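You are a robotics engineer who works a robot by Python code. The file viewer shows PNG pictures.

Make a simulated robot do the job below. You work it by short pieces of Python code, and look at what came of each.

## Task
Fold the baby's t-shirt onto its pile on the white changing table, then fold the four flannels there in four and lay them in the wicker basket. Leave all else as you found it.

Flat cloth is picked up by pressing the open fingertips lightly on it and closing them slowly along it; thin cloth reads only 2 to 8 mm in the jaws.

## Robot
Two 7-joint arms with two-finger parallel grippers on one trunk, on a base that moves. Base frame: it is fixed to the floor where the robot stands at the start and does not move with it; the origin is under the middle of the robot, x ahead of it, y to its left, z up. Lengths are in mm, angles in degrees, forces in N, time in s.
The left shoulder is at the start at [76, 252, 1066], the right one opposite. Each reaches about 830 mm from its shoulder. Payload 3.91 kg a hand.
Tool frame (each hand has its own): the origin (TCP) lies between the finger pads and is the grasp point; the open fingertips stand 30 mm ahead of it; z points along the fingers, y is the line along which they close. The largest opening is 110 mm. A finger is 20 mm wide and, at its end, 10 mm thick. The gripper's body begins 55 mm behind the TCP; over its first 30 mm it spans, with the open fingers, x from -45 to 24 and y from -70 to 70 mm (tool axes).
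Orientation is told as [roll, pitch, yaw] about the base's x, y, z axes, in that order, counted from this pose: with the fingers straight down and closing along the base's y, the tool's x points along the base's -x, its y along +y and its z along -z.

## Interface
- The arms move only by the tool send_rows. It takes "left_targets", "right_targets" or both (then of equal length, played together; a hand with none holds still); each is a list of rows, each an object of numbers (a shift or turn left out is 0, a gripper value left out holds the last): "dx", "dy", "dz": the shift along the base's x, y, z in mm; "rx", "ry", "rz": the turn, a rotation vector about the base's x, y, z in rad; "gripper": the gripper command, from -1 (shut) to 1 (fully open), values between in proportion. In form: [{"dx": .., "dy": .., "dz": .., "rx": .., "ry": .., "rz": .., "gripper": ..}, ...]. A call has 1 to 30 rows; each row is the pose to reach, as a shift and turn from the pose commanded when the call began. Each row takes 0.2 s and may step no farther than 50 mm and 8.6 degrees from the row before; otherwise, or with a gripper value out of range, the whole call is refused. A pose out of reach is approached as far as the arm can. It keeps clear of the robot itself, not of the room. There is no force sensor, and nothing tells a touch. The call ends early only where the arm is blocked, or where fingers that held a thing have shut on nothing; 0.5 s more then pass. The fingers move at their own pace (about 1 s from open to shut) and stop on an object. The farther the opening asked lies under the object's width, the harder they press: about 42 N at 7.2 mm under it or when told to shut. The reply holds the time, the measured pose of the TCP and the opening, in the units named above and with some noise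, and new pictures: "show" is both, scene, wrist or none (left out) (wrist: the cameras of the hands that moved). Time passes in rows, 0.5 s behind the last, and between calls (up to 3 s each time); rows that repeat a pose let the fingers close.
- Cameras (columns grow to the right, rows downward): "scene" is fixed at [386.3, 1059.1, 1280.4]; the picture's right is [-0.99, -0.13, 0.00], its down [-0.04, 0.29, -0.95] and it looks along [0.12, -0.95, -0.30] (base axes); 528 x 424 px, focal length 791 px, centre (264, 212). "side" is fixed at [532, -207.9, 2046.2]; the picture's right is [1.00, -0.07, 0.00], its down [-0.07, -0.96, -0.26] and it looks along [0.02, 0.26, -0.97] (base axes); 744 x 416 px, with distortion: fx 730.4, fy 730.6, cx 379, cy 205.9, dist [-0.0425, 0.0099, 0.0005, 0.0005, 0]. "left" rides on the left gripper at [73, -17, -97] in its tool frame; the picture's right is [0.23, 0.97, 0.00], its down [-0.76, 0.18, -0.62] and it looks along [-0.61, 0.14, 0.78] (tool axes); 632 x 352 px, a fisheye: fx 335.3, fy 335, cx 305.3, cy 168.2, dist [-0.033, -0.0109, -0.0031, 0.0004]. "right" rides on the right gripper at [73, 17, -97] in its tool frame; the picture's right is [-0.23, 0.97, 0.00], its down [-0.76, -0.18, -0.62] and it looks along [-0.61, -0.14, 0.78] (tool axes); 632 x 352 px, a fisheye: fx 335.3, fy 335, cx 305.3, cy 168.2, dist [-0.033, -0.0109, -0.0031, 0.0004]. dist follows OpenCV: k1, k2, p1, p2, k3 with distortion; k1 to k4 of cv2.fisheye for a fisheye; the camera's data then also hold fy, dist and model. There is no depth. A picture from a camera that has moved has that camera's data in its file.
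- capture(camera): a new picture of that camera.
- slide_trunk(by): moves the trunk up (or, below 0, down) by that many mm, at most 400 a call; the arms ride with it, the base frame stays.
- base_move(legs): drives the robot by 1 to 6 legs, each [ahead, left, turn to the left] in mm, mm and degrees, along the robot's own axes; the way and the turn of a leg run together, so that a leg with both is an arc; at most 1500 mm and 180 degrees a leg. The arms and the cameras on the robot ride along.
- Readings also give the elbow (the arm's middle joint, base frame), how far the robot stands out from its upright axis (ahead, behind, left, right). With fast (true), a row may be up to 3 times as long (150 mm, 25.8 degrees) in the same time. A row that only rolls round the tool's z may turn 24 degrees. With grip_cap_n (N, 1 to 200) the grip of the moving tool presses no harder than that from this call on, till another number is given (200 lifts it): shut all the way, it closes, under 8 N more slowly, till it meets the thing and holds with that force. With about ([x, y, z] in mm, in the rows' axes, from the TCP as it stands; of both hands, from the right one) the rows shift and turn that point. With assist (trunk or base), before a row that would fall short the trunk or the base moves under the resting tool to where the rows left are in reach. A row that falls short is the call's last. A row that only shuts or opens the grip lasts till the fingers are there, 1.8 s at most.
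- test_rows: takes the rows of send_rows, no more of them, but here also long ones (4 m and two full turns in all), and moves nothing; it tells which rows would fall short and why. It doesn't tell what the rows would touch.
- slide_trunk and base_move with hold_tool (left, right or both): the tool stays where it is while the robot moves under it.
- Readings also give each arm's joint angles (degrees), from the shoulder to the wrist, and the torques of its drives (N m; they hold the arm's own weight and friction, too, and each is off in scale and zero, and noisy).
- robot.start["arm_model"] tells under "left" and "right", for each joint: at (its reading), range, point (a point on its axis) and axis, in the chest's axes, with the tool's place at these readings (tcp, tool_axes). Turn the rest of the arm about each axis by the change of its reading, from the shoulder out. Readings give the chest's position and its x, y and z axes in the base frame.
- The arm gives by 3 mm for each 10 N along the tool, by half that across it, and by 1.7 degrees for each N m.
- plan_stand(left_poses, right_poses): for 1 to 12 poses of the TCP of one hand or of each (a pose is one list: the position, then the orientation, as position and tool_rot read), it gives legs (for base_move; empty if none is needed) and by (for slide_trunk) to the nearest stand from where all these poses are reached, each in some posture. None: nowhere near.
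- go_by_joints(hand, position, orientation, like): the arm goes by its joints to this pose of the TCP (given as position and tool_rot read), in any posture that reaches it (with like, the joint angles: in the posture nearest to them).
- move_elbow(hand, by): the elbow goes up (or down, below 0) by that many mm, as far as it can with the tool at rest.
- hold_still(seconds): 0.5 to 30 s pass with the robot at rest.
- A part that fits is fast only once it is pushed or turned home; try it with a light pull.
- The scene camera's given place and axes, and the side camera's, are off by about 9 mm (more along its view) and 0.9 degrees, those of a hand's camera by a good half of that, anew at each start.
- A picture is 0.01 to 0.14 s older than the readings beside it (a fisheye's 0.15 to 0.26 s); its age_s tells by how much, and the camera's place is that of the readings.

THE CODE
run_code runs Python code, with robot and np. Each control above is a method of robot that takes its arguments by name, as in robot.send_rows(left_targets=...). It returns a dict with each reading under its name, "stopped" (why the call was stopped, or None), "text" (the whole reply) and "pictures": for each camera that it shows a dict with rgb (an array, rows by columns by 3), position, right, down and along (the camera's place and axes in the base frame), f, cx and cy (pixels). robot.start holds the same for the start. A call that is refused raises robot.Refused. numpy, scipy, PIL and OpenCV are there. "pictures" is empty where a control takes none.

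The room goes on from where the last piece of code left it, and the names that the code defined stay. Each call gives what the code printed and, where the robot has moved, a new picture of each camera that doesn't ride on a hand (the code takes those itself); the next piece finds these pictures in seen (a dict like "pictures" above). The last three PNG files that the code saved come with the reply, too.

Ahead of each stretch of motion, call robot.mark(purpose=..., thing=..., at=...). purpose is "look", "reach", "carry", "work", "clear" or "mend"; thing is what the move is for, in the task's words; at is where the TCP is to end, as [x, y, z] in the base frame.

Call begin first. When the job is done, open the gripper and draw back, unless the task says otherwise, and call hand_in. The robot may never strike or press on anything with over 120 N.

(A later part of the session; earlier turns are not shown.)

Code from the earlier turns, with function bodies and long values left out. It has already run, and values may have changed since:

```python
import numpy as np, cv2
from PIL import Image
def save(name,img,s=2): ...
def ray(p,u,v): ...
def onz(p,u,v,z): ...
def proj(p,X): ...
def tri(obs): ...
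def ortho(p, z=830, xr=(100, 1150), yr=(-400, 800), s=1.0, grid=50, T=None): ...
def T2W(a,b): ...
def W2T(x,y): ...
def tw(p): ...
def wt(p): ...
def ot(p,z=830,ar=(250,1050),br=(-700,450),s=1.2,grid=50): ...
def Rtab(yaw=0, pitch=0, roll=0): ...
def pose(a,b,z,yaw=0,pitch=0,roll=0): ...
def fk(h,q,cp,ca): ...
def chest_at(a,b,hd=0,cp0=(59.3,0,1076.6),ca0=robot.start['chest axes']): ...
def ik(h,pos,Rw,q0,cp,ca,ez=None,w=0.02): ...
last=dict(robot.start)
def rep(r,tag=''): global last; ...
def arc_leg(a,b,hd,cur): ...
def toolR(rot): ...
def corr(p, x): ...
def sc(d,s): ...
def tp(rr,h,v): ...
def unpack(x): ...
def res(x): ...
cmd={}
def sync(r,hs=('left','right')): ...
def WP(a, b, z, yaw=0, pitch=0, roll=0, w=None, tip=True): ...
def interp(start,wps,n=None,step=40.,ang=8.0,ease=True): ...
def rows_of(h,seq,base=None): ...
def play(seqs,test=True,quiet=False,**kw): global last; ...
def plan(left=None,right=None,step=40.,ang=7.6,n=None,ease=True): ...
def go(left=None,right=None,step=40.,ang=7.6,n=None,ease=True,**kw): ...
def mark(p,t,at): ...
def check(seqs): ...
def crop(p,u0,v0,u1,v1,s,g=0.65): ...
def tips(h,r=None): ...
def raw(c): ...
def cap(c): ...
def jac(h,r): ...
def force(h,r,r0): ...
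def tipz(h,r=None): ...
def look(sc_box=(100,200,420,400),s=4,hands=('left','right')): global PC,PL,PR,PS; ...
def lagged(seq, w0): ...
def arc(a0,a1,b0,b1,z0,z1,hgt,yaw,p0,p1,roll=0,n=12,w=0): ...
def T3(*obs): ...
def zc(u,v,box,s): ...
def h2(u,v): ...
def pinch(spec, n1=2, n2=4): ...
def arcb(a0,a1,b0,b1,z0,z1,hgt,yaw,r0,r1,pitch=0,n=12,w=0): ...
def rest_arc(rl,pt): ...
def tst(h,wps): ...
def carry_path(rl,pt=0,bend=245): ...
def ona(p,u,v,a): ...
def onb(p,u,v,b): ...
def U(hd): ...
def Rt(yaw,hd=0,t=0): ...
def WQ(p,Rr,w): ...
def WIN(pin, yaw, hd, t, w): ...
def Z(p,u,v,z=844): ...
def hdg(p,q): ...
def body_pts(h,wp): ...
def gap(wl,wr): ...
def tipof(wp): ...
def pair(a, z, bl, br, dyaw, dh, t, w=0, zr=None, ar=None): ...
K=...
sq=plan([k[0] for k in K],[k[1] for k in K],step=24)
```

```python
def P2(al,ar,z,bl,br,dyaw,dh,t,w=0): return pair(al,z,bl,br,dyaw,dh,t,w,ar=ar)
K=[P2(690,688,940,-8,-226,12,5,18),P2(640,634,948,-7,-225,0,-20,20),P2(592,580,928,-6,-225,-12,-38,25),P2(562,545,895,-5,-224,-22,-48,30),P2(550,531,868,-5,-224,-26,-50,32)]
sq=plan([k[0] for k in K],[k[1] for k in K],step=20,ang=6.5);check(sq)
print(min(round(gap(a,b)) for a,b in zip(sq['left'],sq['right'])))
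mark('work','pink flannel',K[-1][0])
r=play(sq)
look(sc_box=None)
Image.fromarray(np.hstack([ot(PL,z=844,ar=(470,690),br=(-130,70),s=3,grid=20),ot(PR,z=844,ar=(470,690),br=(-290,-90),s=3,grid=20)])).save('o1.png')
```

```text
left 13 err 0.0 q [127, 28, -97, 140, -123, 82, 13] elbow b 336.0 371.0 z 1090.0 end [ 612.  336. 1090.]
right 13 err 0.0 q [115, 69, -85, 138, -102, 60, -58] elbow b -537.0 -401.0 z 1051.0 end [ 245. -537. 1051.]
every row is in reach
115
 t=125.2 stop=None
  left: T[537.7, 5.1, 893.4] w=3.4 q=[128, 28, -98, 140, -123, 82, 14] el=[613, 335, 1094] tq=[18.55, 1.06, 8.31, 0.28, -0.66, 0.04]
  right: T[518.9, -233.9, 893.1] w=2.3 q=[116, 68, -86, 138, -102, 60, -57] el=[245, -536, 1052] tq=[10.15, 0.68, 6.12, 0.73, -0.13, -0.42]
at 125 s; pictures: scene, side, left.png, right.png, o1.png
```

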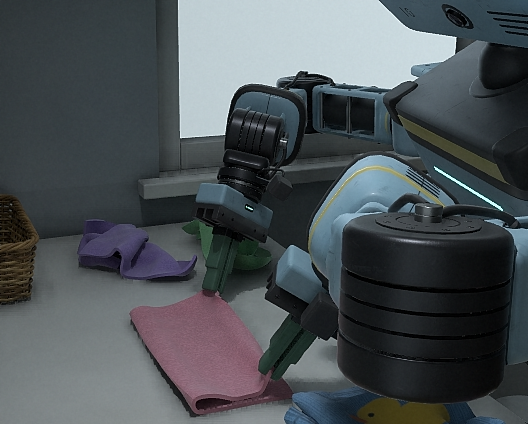

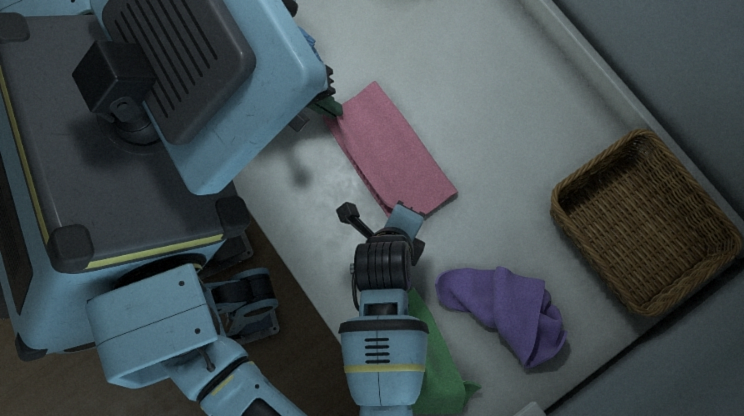

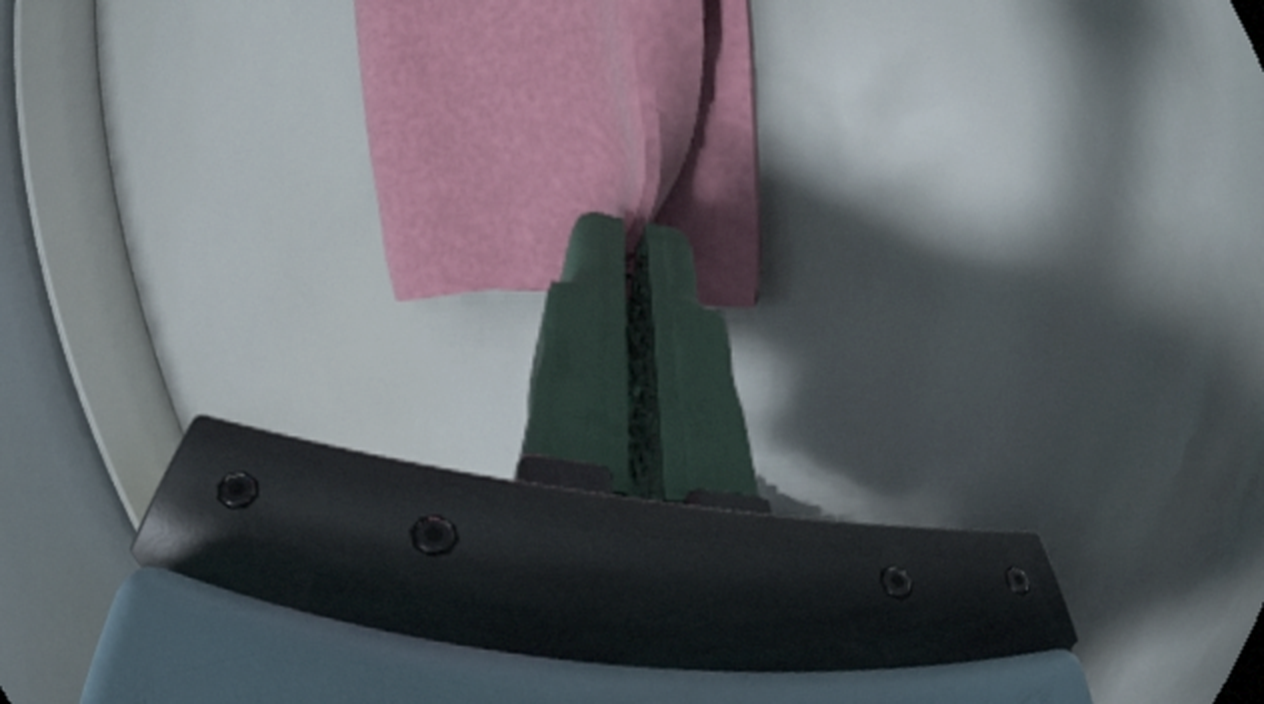

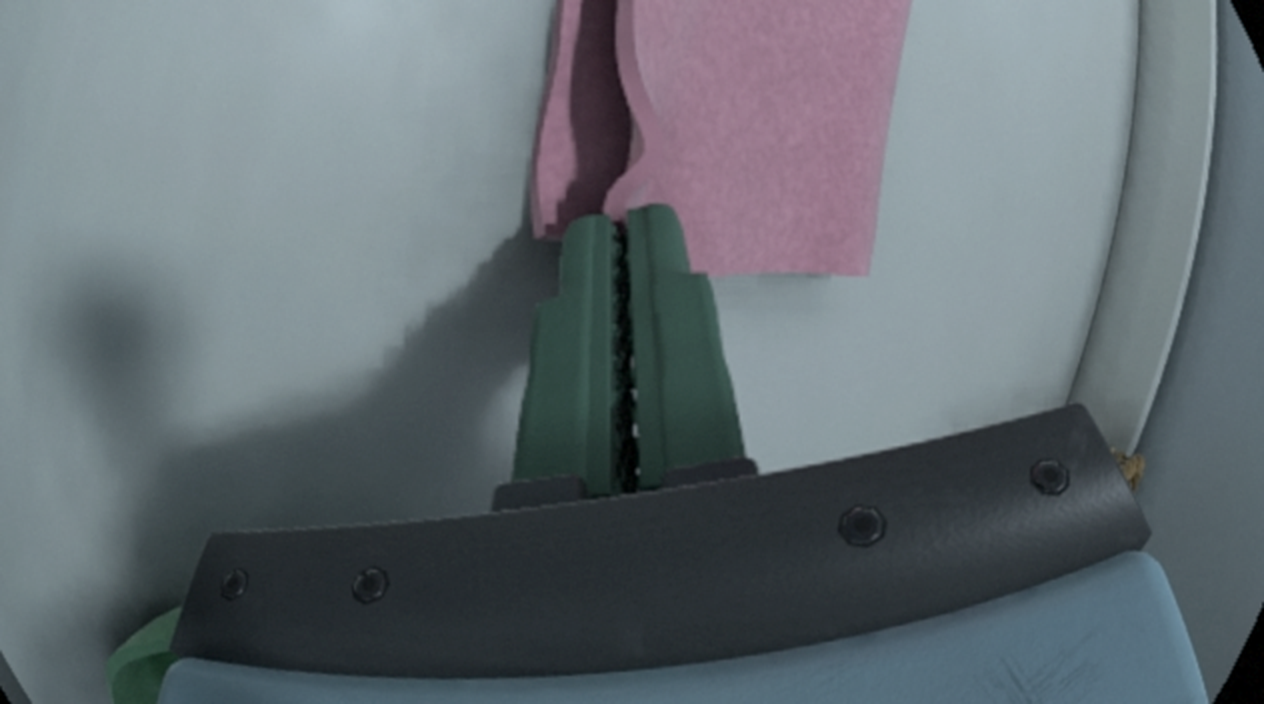

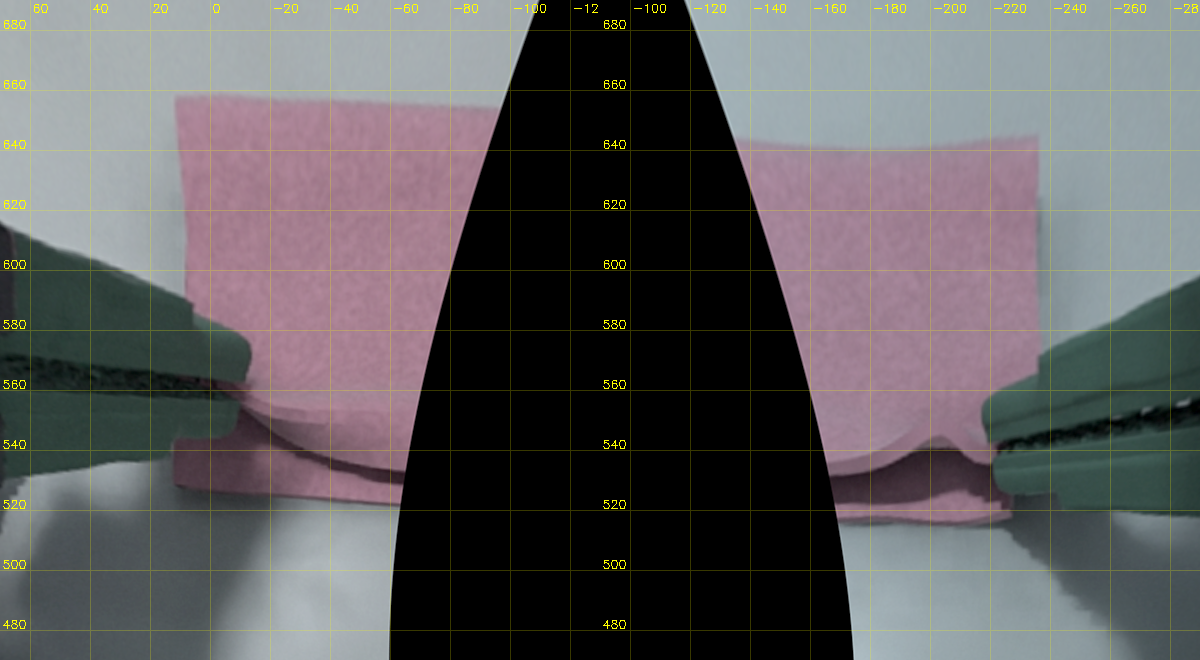

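```python
K=[P2(546,528,863,-5,-224,-26,-50,32),P2(545,527,866,-3,-226,-26,-50,32,18),P2(533,515,890,8,-237,-26,-50,30,26)]
s=plan([k[0] for k in K],[k[1] for k in K],n=5,ease=False)
l2=[WQ((570,60,960),Rt(75,-40,15),36),WQ((680,190,1010),Rt(90),40)]
r2_=[WQ((545,-240,915),Rt(-35,40,15),36),WQ((574,-222,895),Rt(-2,90,8),40)]
sq={'left':s['left']+interp(s['left'][-1],l2,9),'right':s['right']+interp(s['right'][-1],r2_,9)};check(sq)
mark('clear','pink flannel',r2_[-1])
r=play(sq)
look(sc_box=(80,250,330,424),s=5,hands=('right',))
Image.fromarray(ot(PR,z=850,ar=(470,690),br=(-300,40),s=3,grid=20)).save('o1.png')
```

```text
left 14 err 1.0 q [139, 50, -84, 105, -74, 105, -19] elbow b 333.0 458.0 z 1091.0 end [ 557.  458. 1140.]
right 14 err 0.0 q [125, 45, -85, 112, -81, 89, -125] elbow b -540.0 -480.0 z 1051.0 end [ 367. -480. 1081.]
every row is in reach
 t=128.6 stop=None
  left: T[679.7, 189.9, 1040.4] w=38.4 q=[141, 50, -86, 105, -73, 105, -20] el=[555, 458, 1144] tq=[20.52, -3.03, 9.02, -1.74, -0.19, -0.04]
  right: T[573.6, -226.3, 924.1] w=41.0 q=[125, 45, -86, 112, -81, 89, -125] el=[367, -479, 1083] tq=[15.86, 0.02, 7.39, -0.1, 0.0, -0.25]
at 129 s; pictures: scene, side, right.png, z1.png, o1.png
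```

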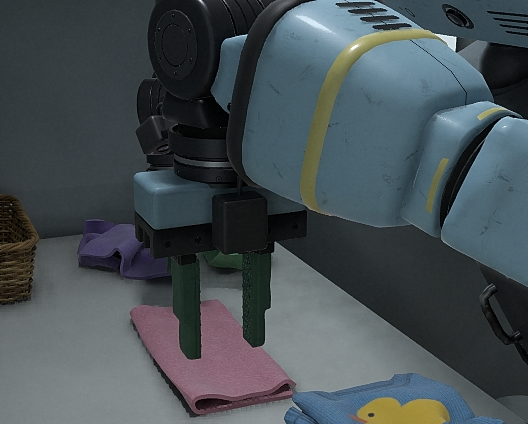

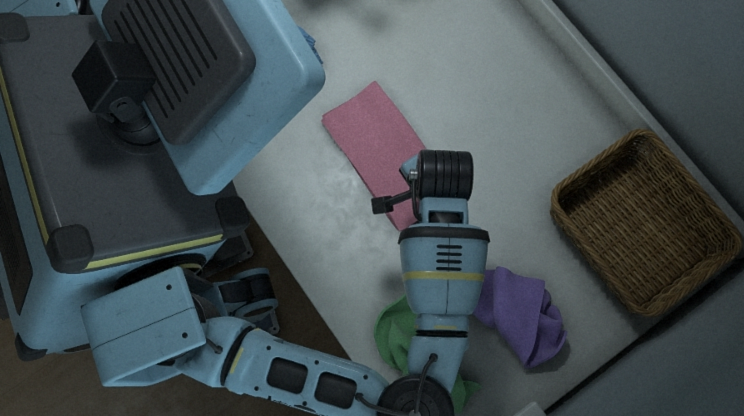

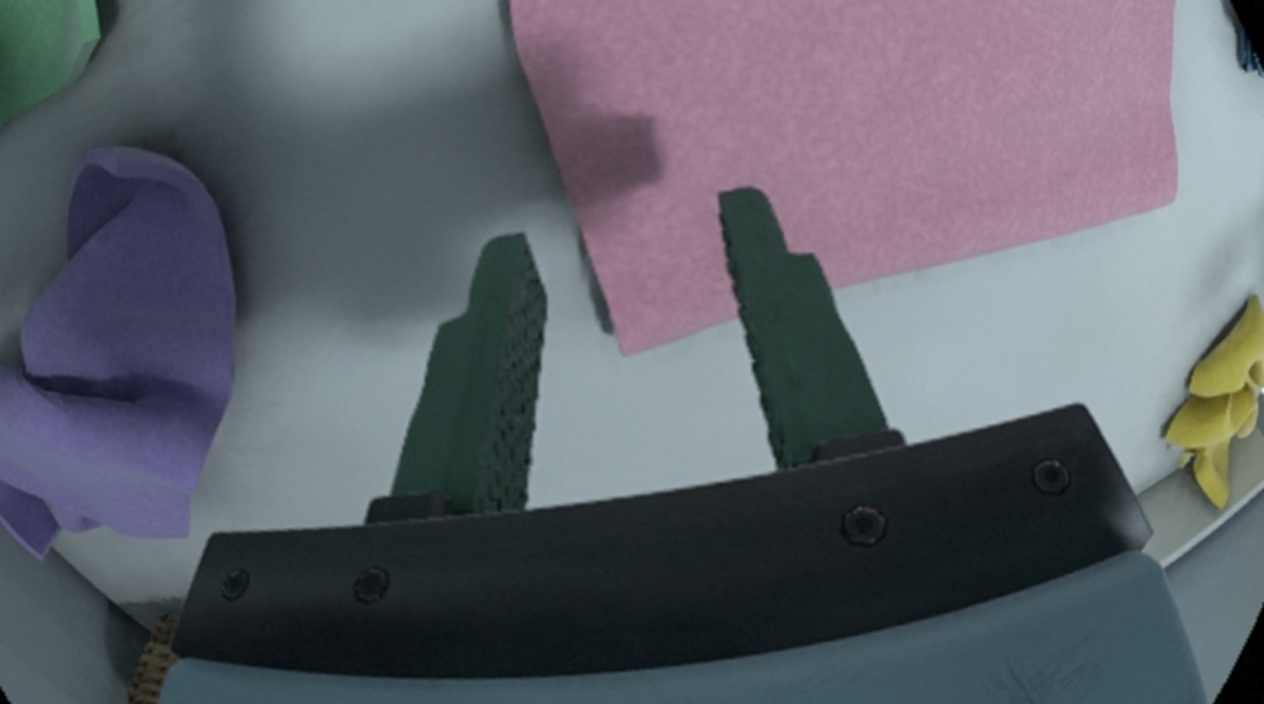

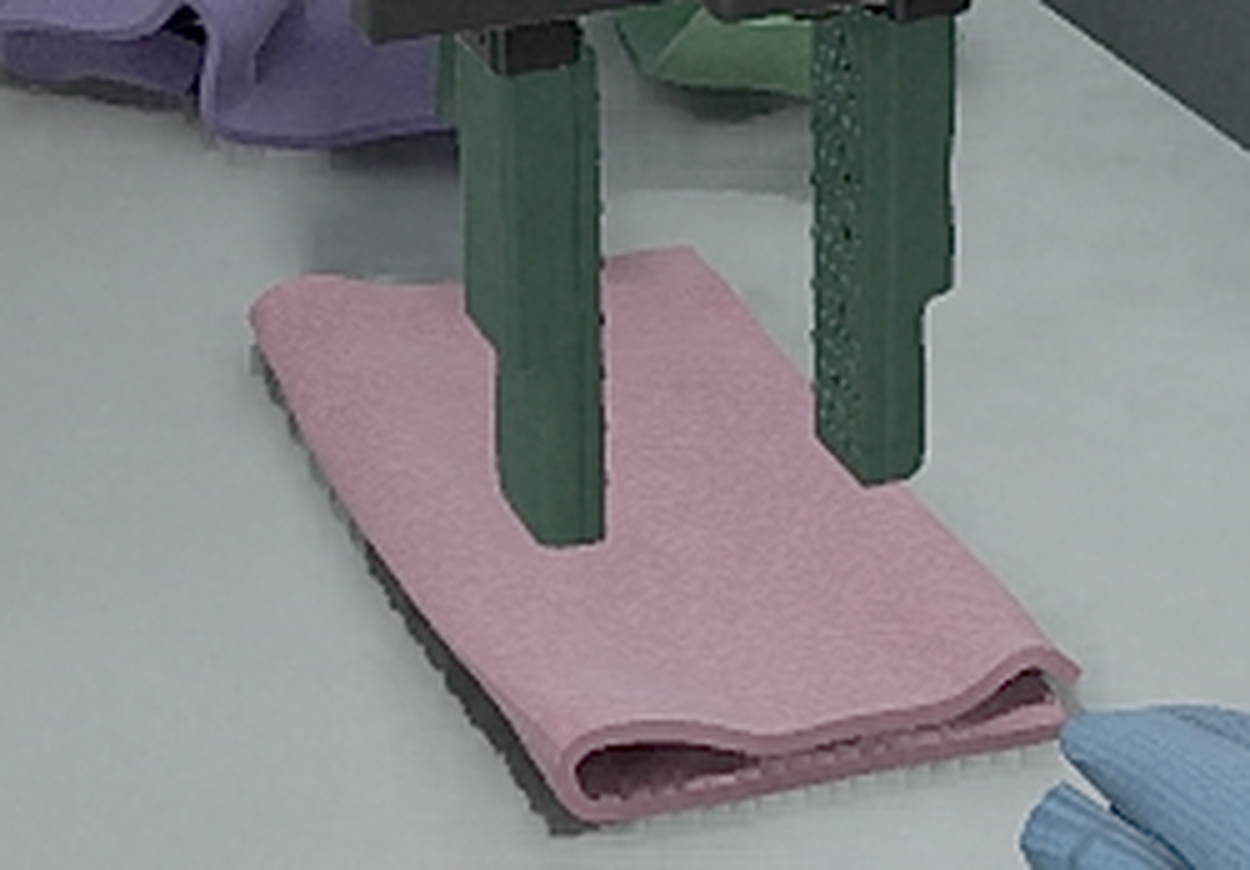

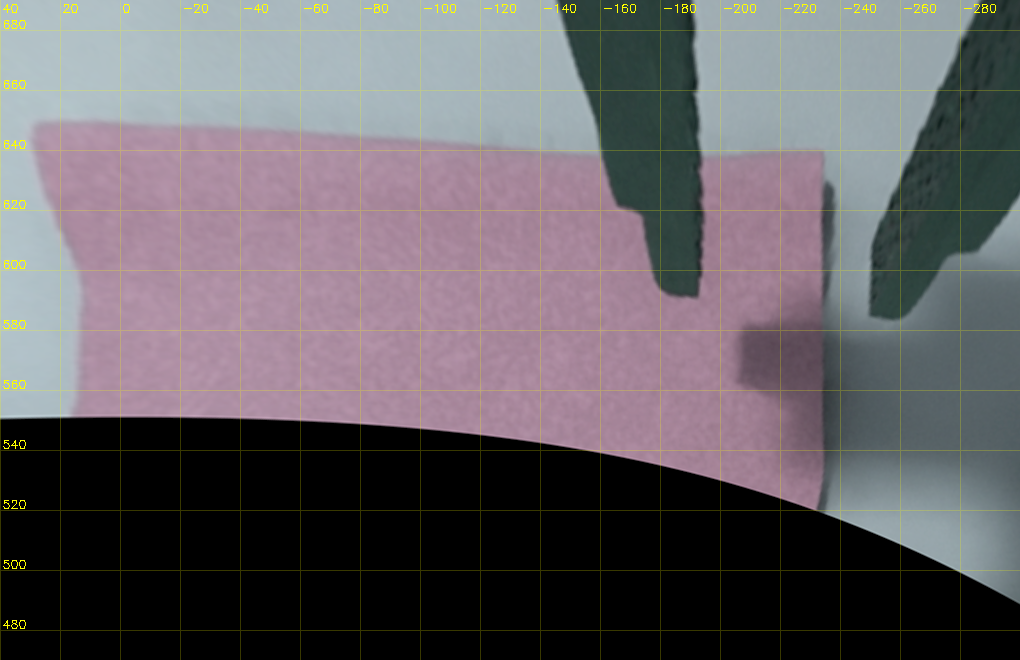

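```python
pin=[570,-203,847.5]
mark('work','pink flannel',WIN(pin,-2,88,10,0))
r=go(None,[WIN(pin,-2,88,10,41)],n=3);print(tipz('right'),tips('right'))
r=play({'right':lagged(interp(cmd['right'],[WIN(pin,-2,88,10,0)],6,ease=False),41)});print(tipz('right'))
look(sc_box=(80,250,330,424),s=5,hands=('right',))
```

```text
t=129.5 stop=None
  left: T[679.9, 190.1, 1040.3] w=38.4 q=[141, 50, -86, 105, -73, 105, -20] el=[555, 458, 1144] tq=[20.09, -1.68, 9.02, -1.79, -0.1, -0.04]
  right: T[568.9, -227.6, 874.9] w=41.0 q=[120, 48, -88, 114, -86, 83, -126] el=[357, -487, 1057] tq=[12.77, 1.44, 5.44, 0.13, -0.37, -0.05]
845.3469002640506 [array([ 568.4, -247.6,  841. ]), array([ 570. , -197.3,  849.7])]
 t=136.2 stop=None
  left: T[679.7, 190.2, 1040.3] w=38.4 q=[141, 50, -86, 105, -73, 105, -20] el=[555, 458, 1144] tq=[20.57, -2.48, 9.0, -1.57, -0.08, -0.02]
  right: T[569.4, -210.3, 878.8] w=6.8 q=[121, 45, -89, 114, -85, 82, -123] el=[369, -478, 1062] tq=[13.29, -0.08, 5.34, 0.2, -0.08, -0.15]
849.2469002640506
at 136 s; pictures: scene, side, right.png, z1.png
```

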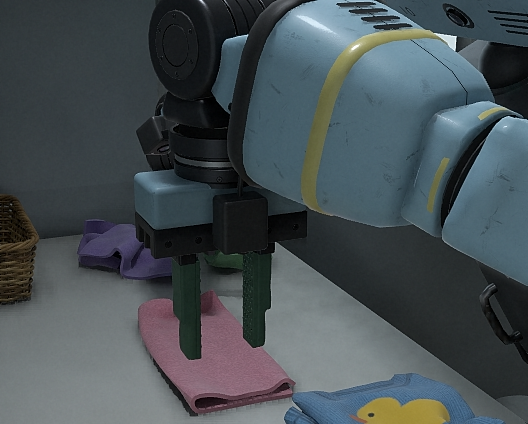

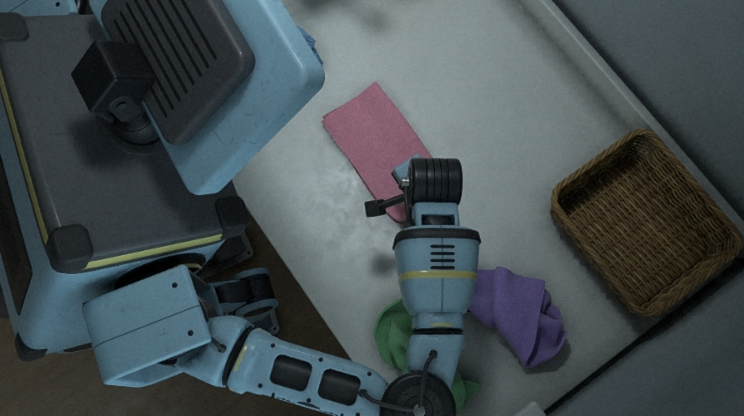

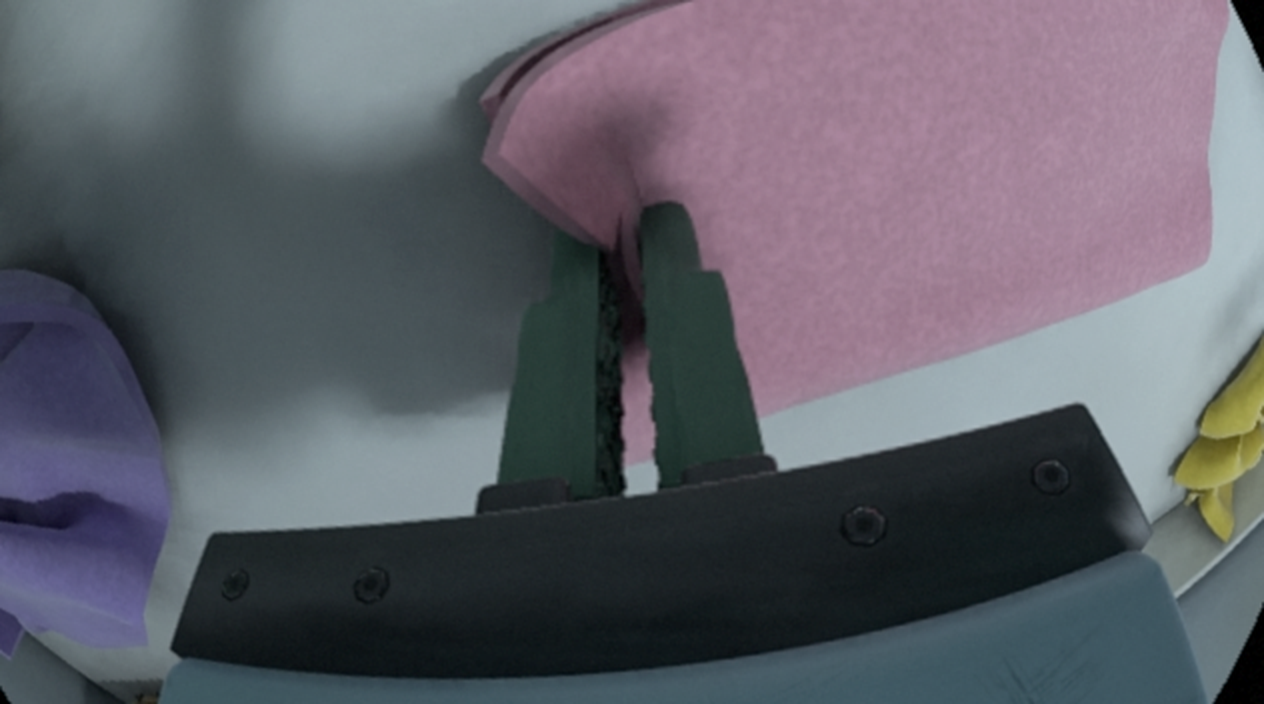

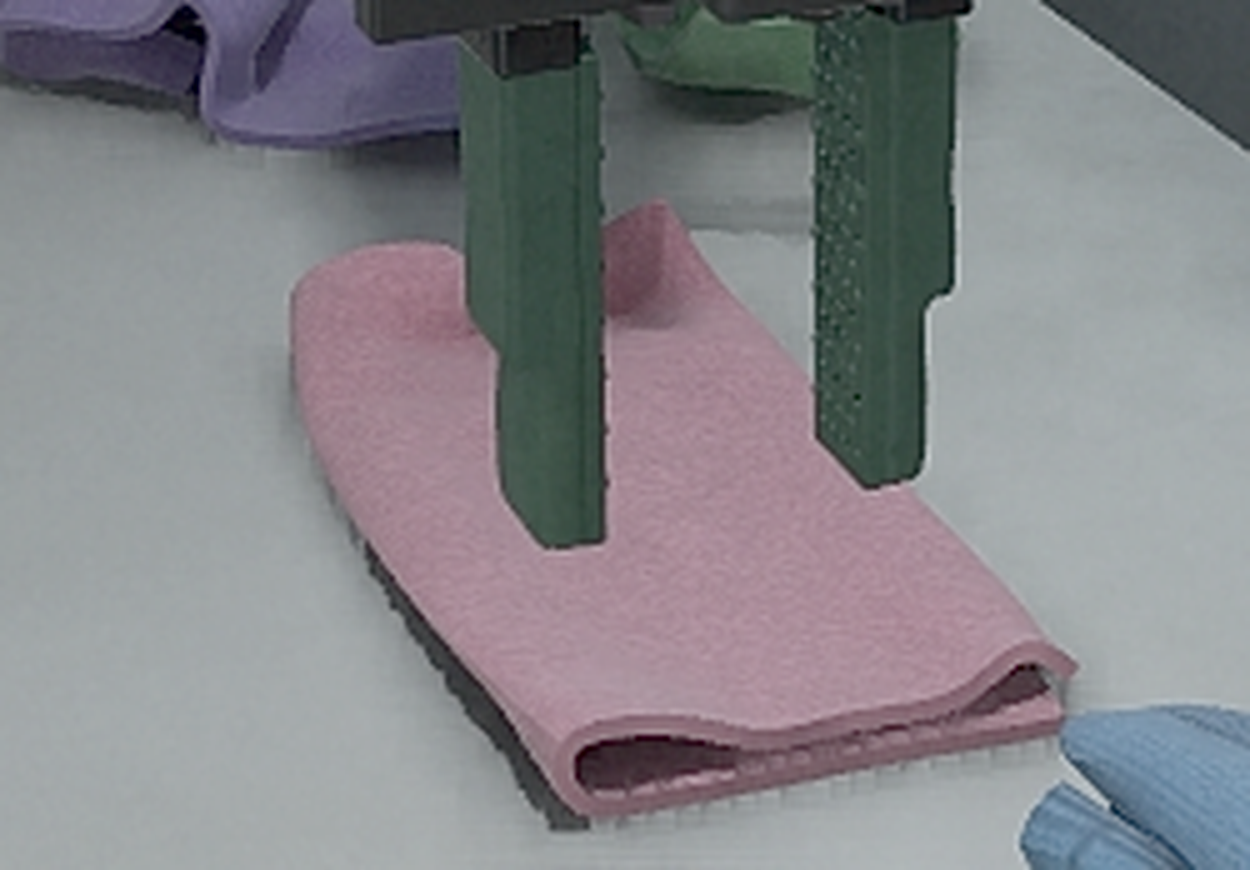

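```python
def arc2(p0,p1,hgt,yaw,hd,t0,t1,n=12,w=0):
    out=[];p0=np.array(p0,float);p1=np.array(p1,float)
    for i in range(1,n+1):
        t=i/n;th=np.pi*t;s=(1-np.cos(th))/2
        p=p0+(p1-p0)*s;p[2]=p0[2]+(p1[2]-p0[2])*t+hgt*np.sin(th)
        out.append(WQ(p,Rt(yaw,hd,t0+(t1-t0)*t),w))
    return out
sq={'right':arc2((570,-205,849),(579,-15,872),78,-2,88,10,-27,n=14),'left':interp(cmd['left'],[WQ((800,200,1000),Rt(90),40)],14)}
check(sq);print(min(round(gap(a,b)) for a,b in zip(sq['left'],sq['right'])))
mark('work','pink flannel',sq['right'][-1])
r=play(sq)
look(sc_box=(80,250,330,424),s=5)
```

```text
right 14 err 0.0 q [132, -9, -100, 86, -83, 106, -99] elbow b -472.0 -207.0 z 1074.0 end [ 498. -207. 1121.]
left 14 err 0.0 q [138, 40, -89, 75, -81, 104, -41] elbow b 406.0 457.0 z 1142.0 end [ 584.  406. 1142.]
every row is in reach
110
 t=139.5 stop=None
  left: T[800.2, 199.8, 1030.1] w=38.4 q=[138, 40, -89, 75, -81, 104, -41] el=[584, 404, 1142] tq=[25.34, -1.23, 8.75, -0.68, -0.18, -0.08]
  right: T[579.2, -1.6, 898.4] w=6.5 q=[138, -10, -105, 86, -77, 100, -100] el=[493, -202, 1145] tq=[15.1, 2.75, 6.41, -2.56, -0.16, 0.39]
at 139 s; pictures: scene, side, left.png, right.png, z1.png
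```

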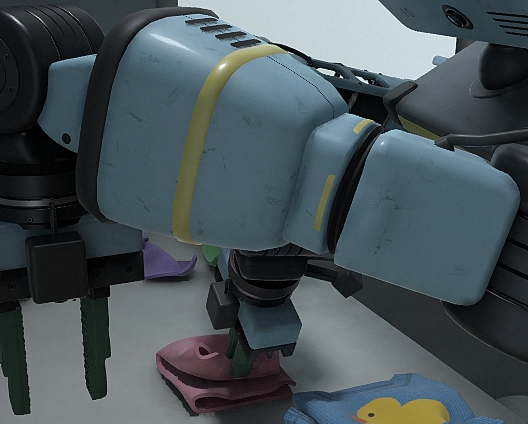

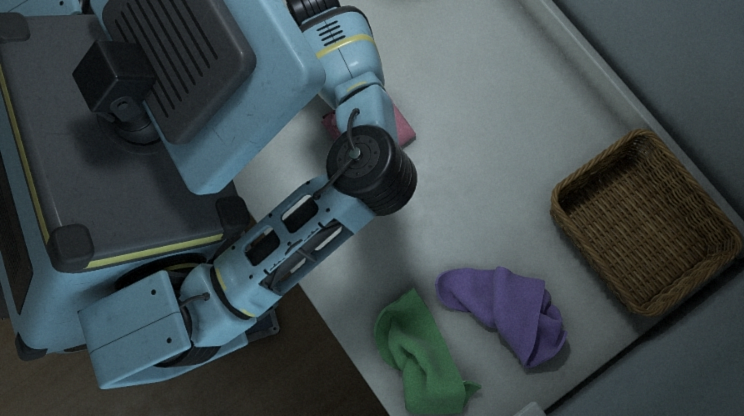

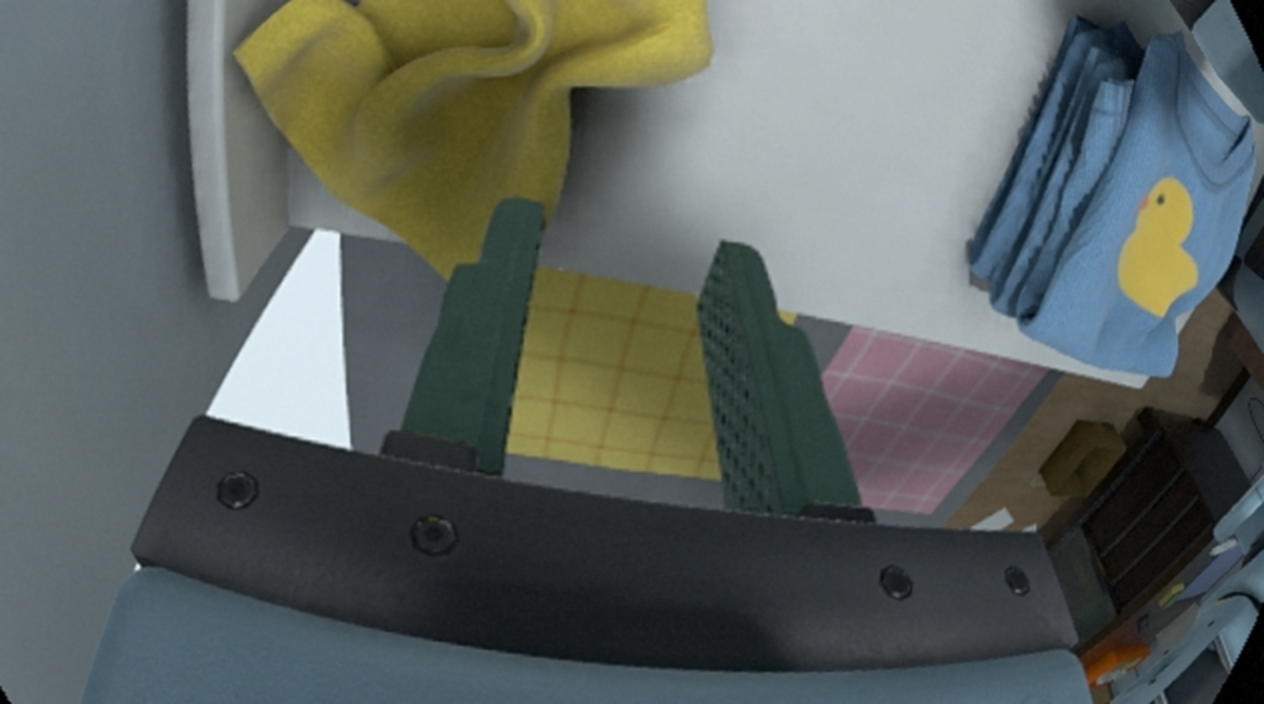

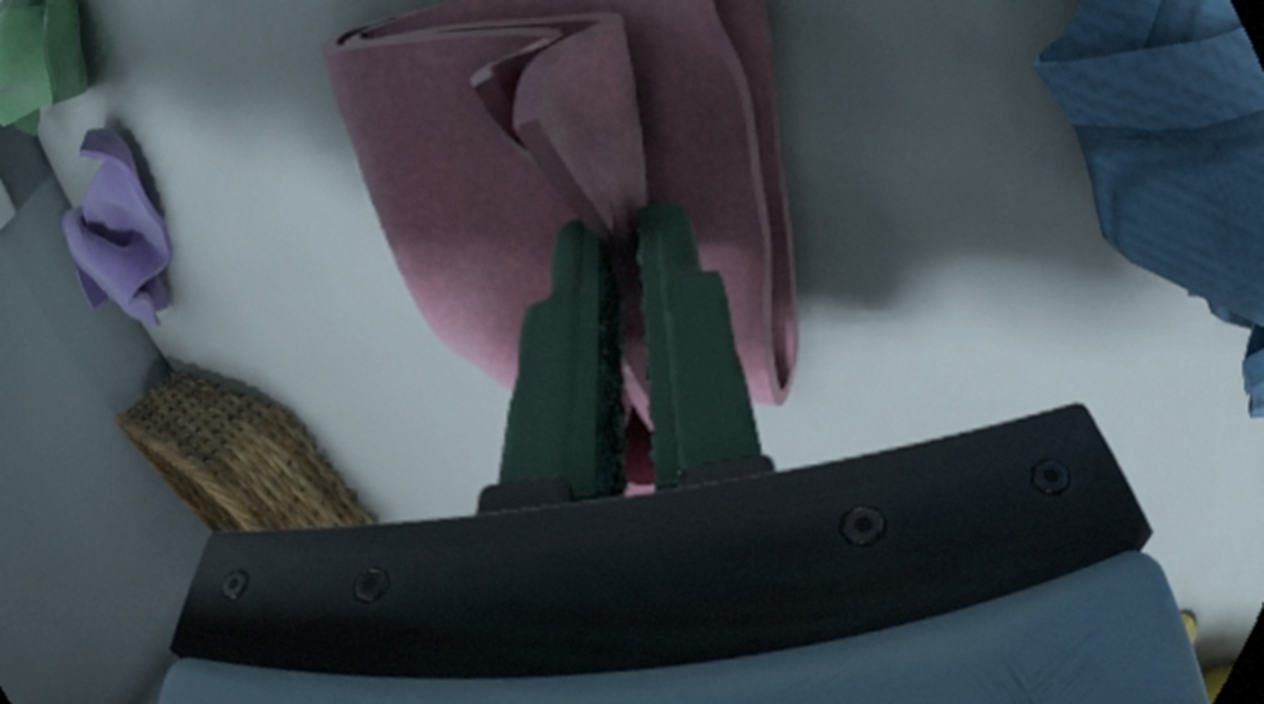

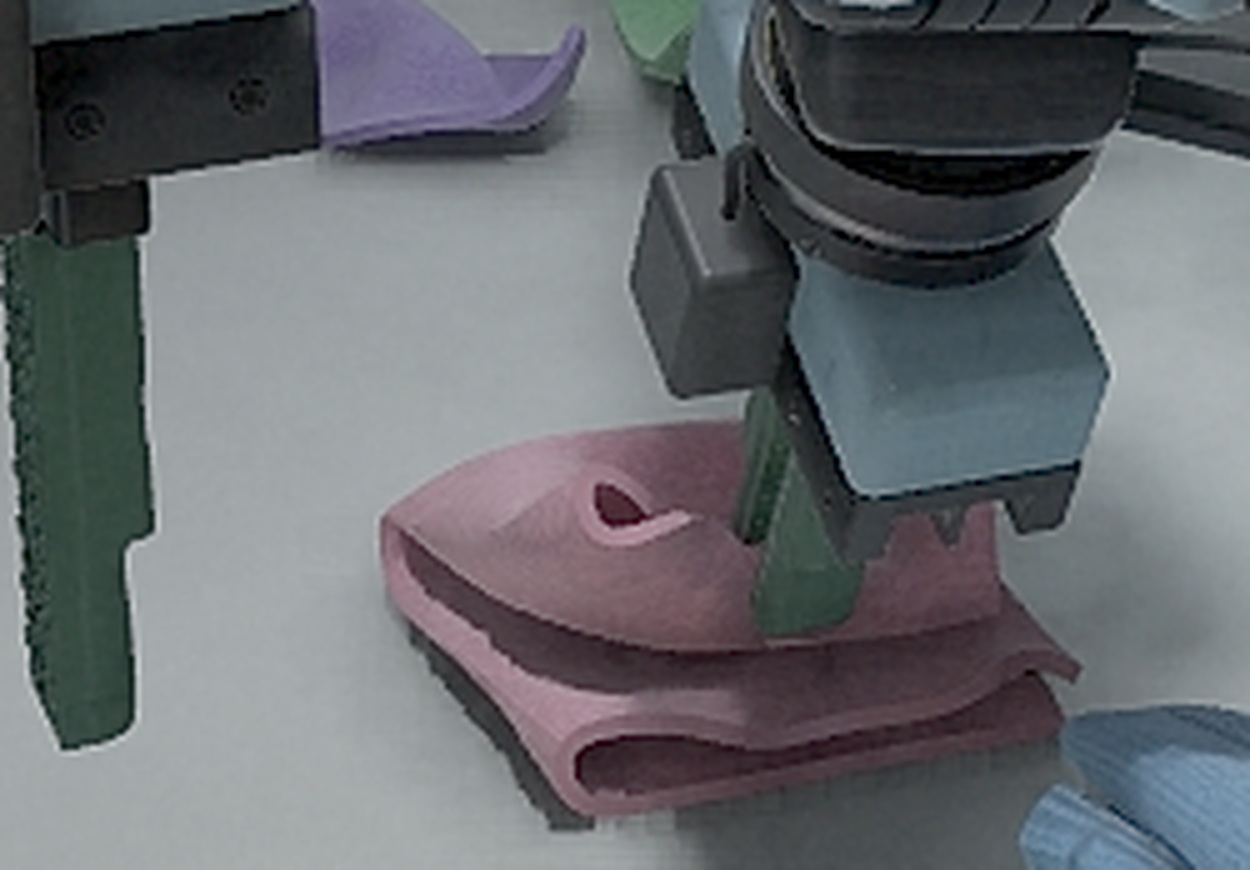

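```python
rw=[WQ((579,-10,876),Rt(-2,88,-26),20),WQ((580,10,868),Rt(-2,88,-12),24),WQ((581,40,865),Rt(-2,88,-4),24),WQ((581,50,885),Rt(-2,88,0),28),WQ((580,10,925),Rt(-2,88,0),40)]
s1=plan(None,rw,step=16,ang=6)['right']
s2=interp(s1[-1],[WQ((578,-105,925),Rt(-2,88,6),50)],4)
check({'right':s1+s2})
mark('clear','pink flannel',s2[-1])
r=play({'right':s1+s2})
look(sc_box=(80,270,330,424),s=5,hands=('right',))
Image.fromarray(ot(PR,z=858,ar=(470,690),br=(-180,80),s=3.5,grid=20)).save('o1.png')
```

```text
right 14 err 0.0 q [135, 27, -91, 108, -76, 85, -110] elbow b -402.0 -205.0 z 1124.0 end [ 435. -402. 1133.]
every row is in reach
 t=142.9 stop=None
  left: T[800.2, 200.1, 1030.2] w=38.4 q=[138, 40, -89, 75, -81, 104, -41] el=[584, 405, 1142] tq=[24.71, -2.12, 8.62, -0.84, -0.07, -0.02]
  right: T[577.8, -108.1, 954.9] w=50.5 q=[135, 27, -91, 108, -76, 85, -110] el=[435, -402, 1134] tq=[16.31, -0.1, 6.27, -1.52, 0.04, 0.01]
at 143 s; pictures: scene, side, right.png, z1.png, o1.png
```

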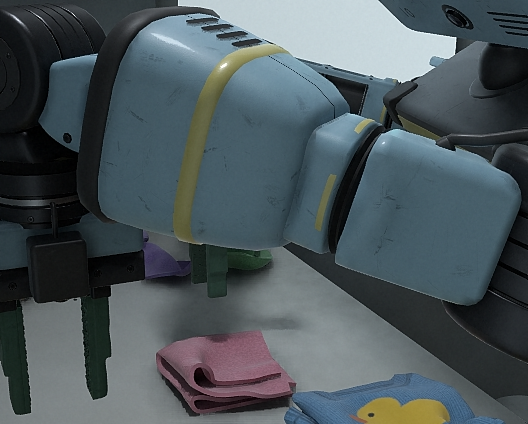

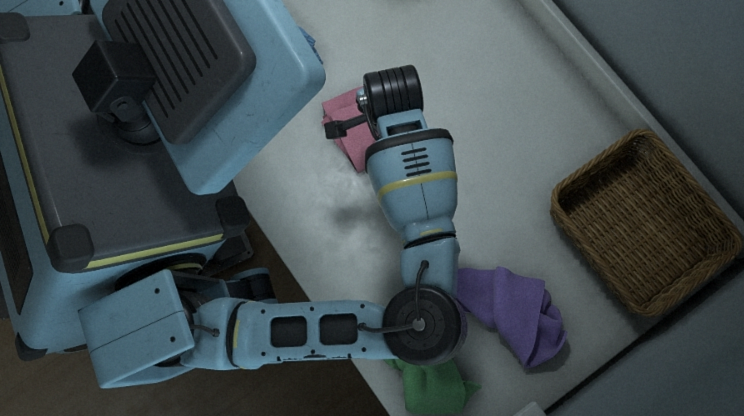

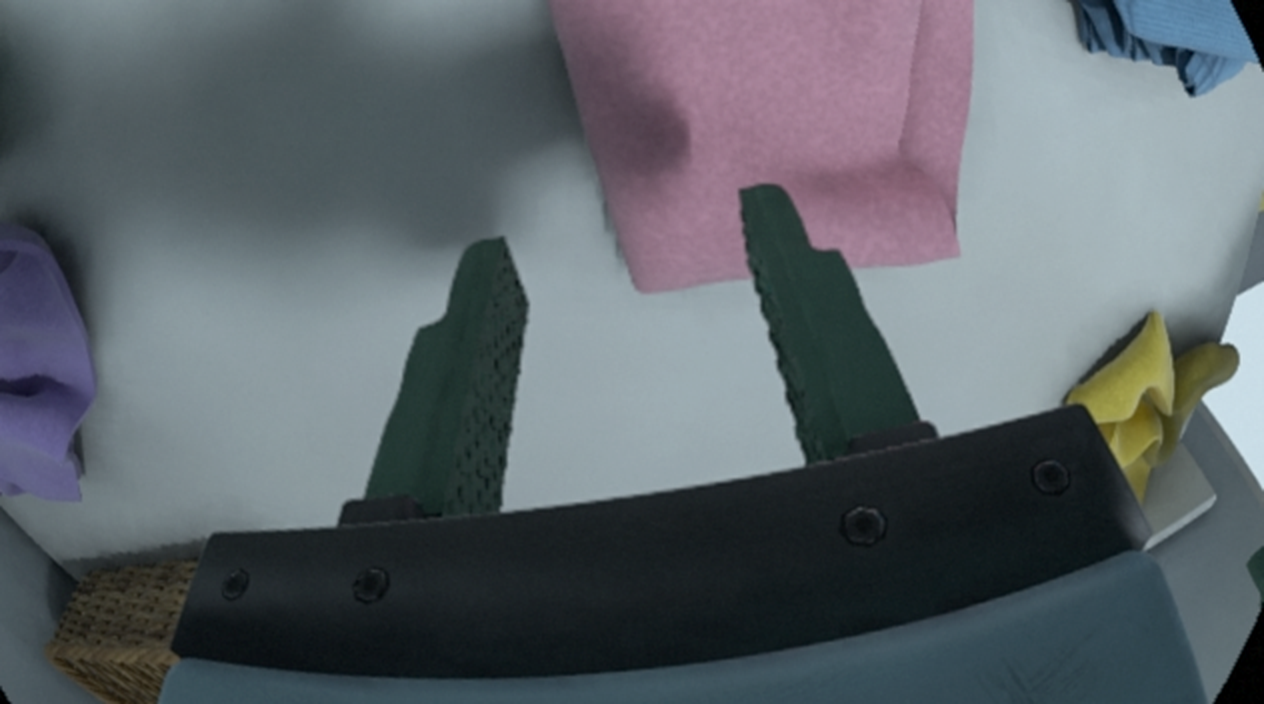

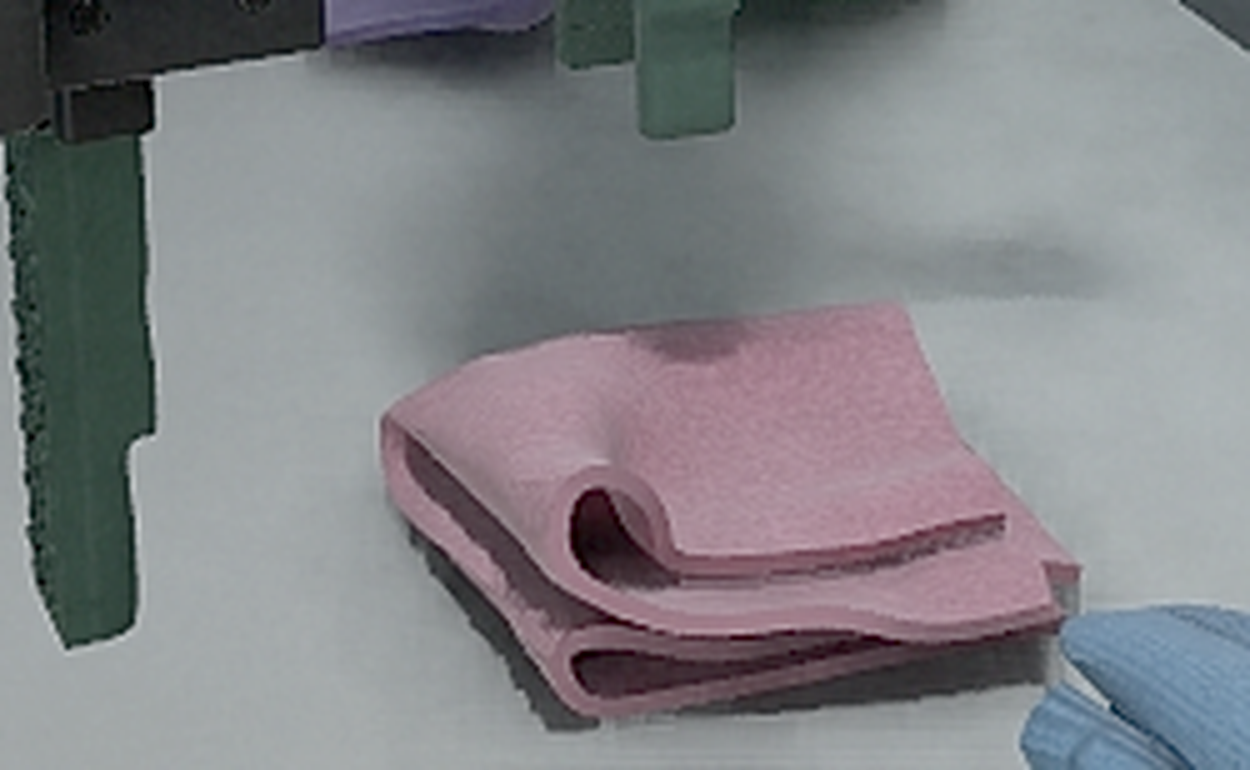

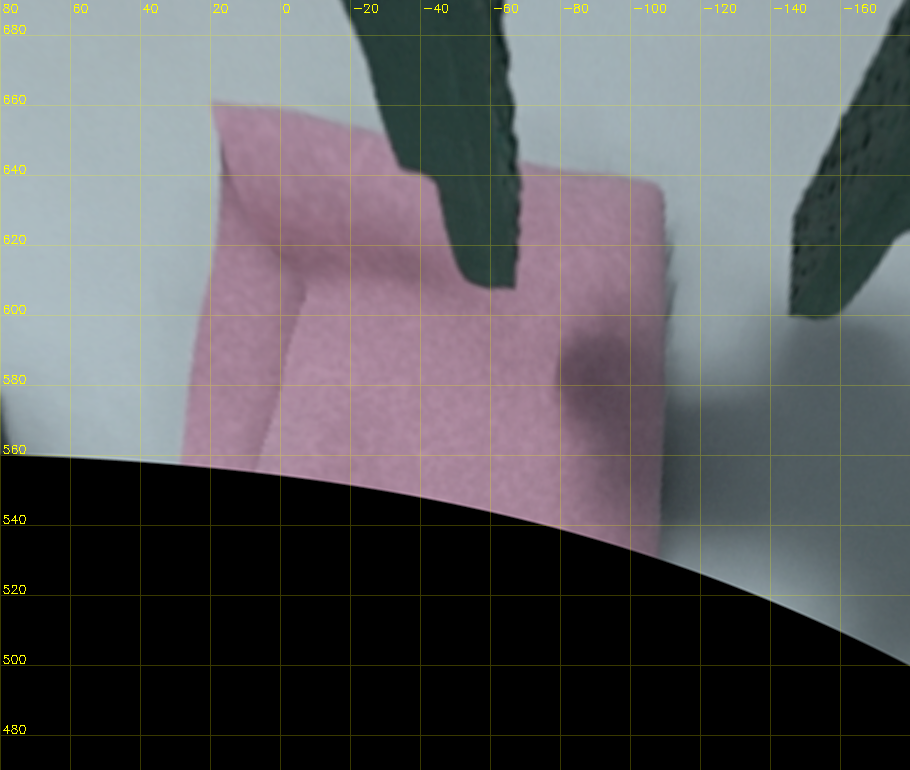

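```python
for uv in [(14,198),(25,215),(37,236),(38,240)]: print(uv,[ona(PC,*uv,a).round().tolist() for a in (720,730)])
for uv in [(0,240),(15,239),(30,237)]: print('left rim',uv,[onb(PC,*uv,b).round().tolist() for b in (-335,-345)])
print('foot',wt(onz(PC,28,302,840)).round(),wt(onz(PC,0,305,840)).round())
Image.fromarray(np.hstack([ot(PS,z=930,ar=(690,1000),br=(-630,-290),s=2.2,grid=20),ot(PS,z=845,ar=(690,1000),br=(-630,-290),s=2.2,grid=20)])).save('o1.png')
Image.fromarray(crop(PC,0,170,120,320,6)).save('z1.png')
# trunk front in the scene picture
cp,ca=np.array(last['chest position']),np.array(last['chest axes'])
def in_chest(p,u,v,y):
    o,d=ray(p,u,v);o=ca@(o-cp);d=ca@d;X=o+d*(y-o[1])/d[1];return X.round(),wt(ca.T@X+cp).round()
for uv in [(481,300),(497,340),(515,343),(528,364),(470,260)]: print(uv,[in_chest(C1c if 0 else PC,*uv,y) for y in (-60,-100,-140)])
```

```text
(14, 198) [[720.0, -660.0, 896.0], [730.0, -572.0, 921.0]]
(25, 215) [[720.0, -534.0, 903.0], [730.0, -454.0, 927.0]]
(37, 236) [[720.0, -421.0, 905.0], [730.0, -348.0, 929.0]]
(38, 240) [[720.0, -414.0, 901.0], [730.0, -342.0, 926.0]]
left rim (0, 240) [[778.0, -335.0, 934.0], [777.0, -345.0, 931.0]]
left rim (15, 239) [[760.0, -335.0, 933.0], [759.0, -345.0, 930.0]]
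left rim (30, 237) [[741.0, -335.0, 934.0], [740.0, -345.0, 930.0]]
foot [ 749. -342.  840.] [ 784. -346.  840.]
(481, 300) [(array([ 144.,  -60., -135.]), array([246., -32., 886.])), (array([ 136., -100., -162.]), array([216., -66., 867.])), (array([ 128., -140., -189.]), array([ 186., -100.,  848.]))]
(497, 340) [(array([ 151.,  -60., -198.]), array([218., -26., 829.])), (array([ 143., -100., -228.]), array([187., -59., 807.])), (array([ 135., -140., -259.]), array([156., -93., 786.]))]
(515, 343) [(array([ 132.,  -60., -217.]), array([193., -20., 823.])), (array([ 123., -100., -248.]), array([161., -53., 801.])), (array([ 115., -140., -279.]), array([128., -87., 779.]))]
(528, 364) [(array([ 130.,  -60., -256.]), array([172., -15., 791.])), (array([ 121., -100., -289.]), array([138., -48., 767.])), (array([ 112., -140., -322.]), array([105., -81., 744.]))]
(470, 260) [(array([132., -60., -78.]), array([265., -37., 940.])), (array([ 124., -100., -103.]), array([236., -71., 924.])), (array([ 115., -140., -127.]), array([ 207., -105.,  908.]))]
at 143 s; pictures: o1.png, z1.png
```

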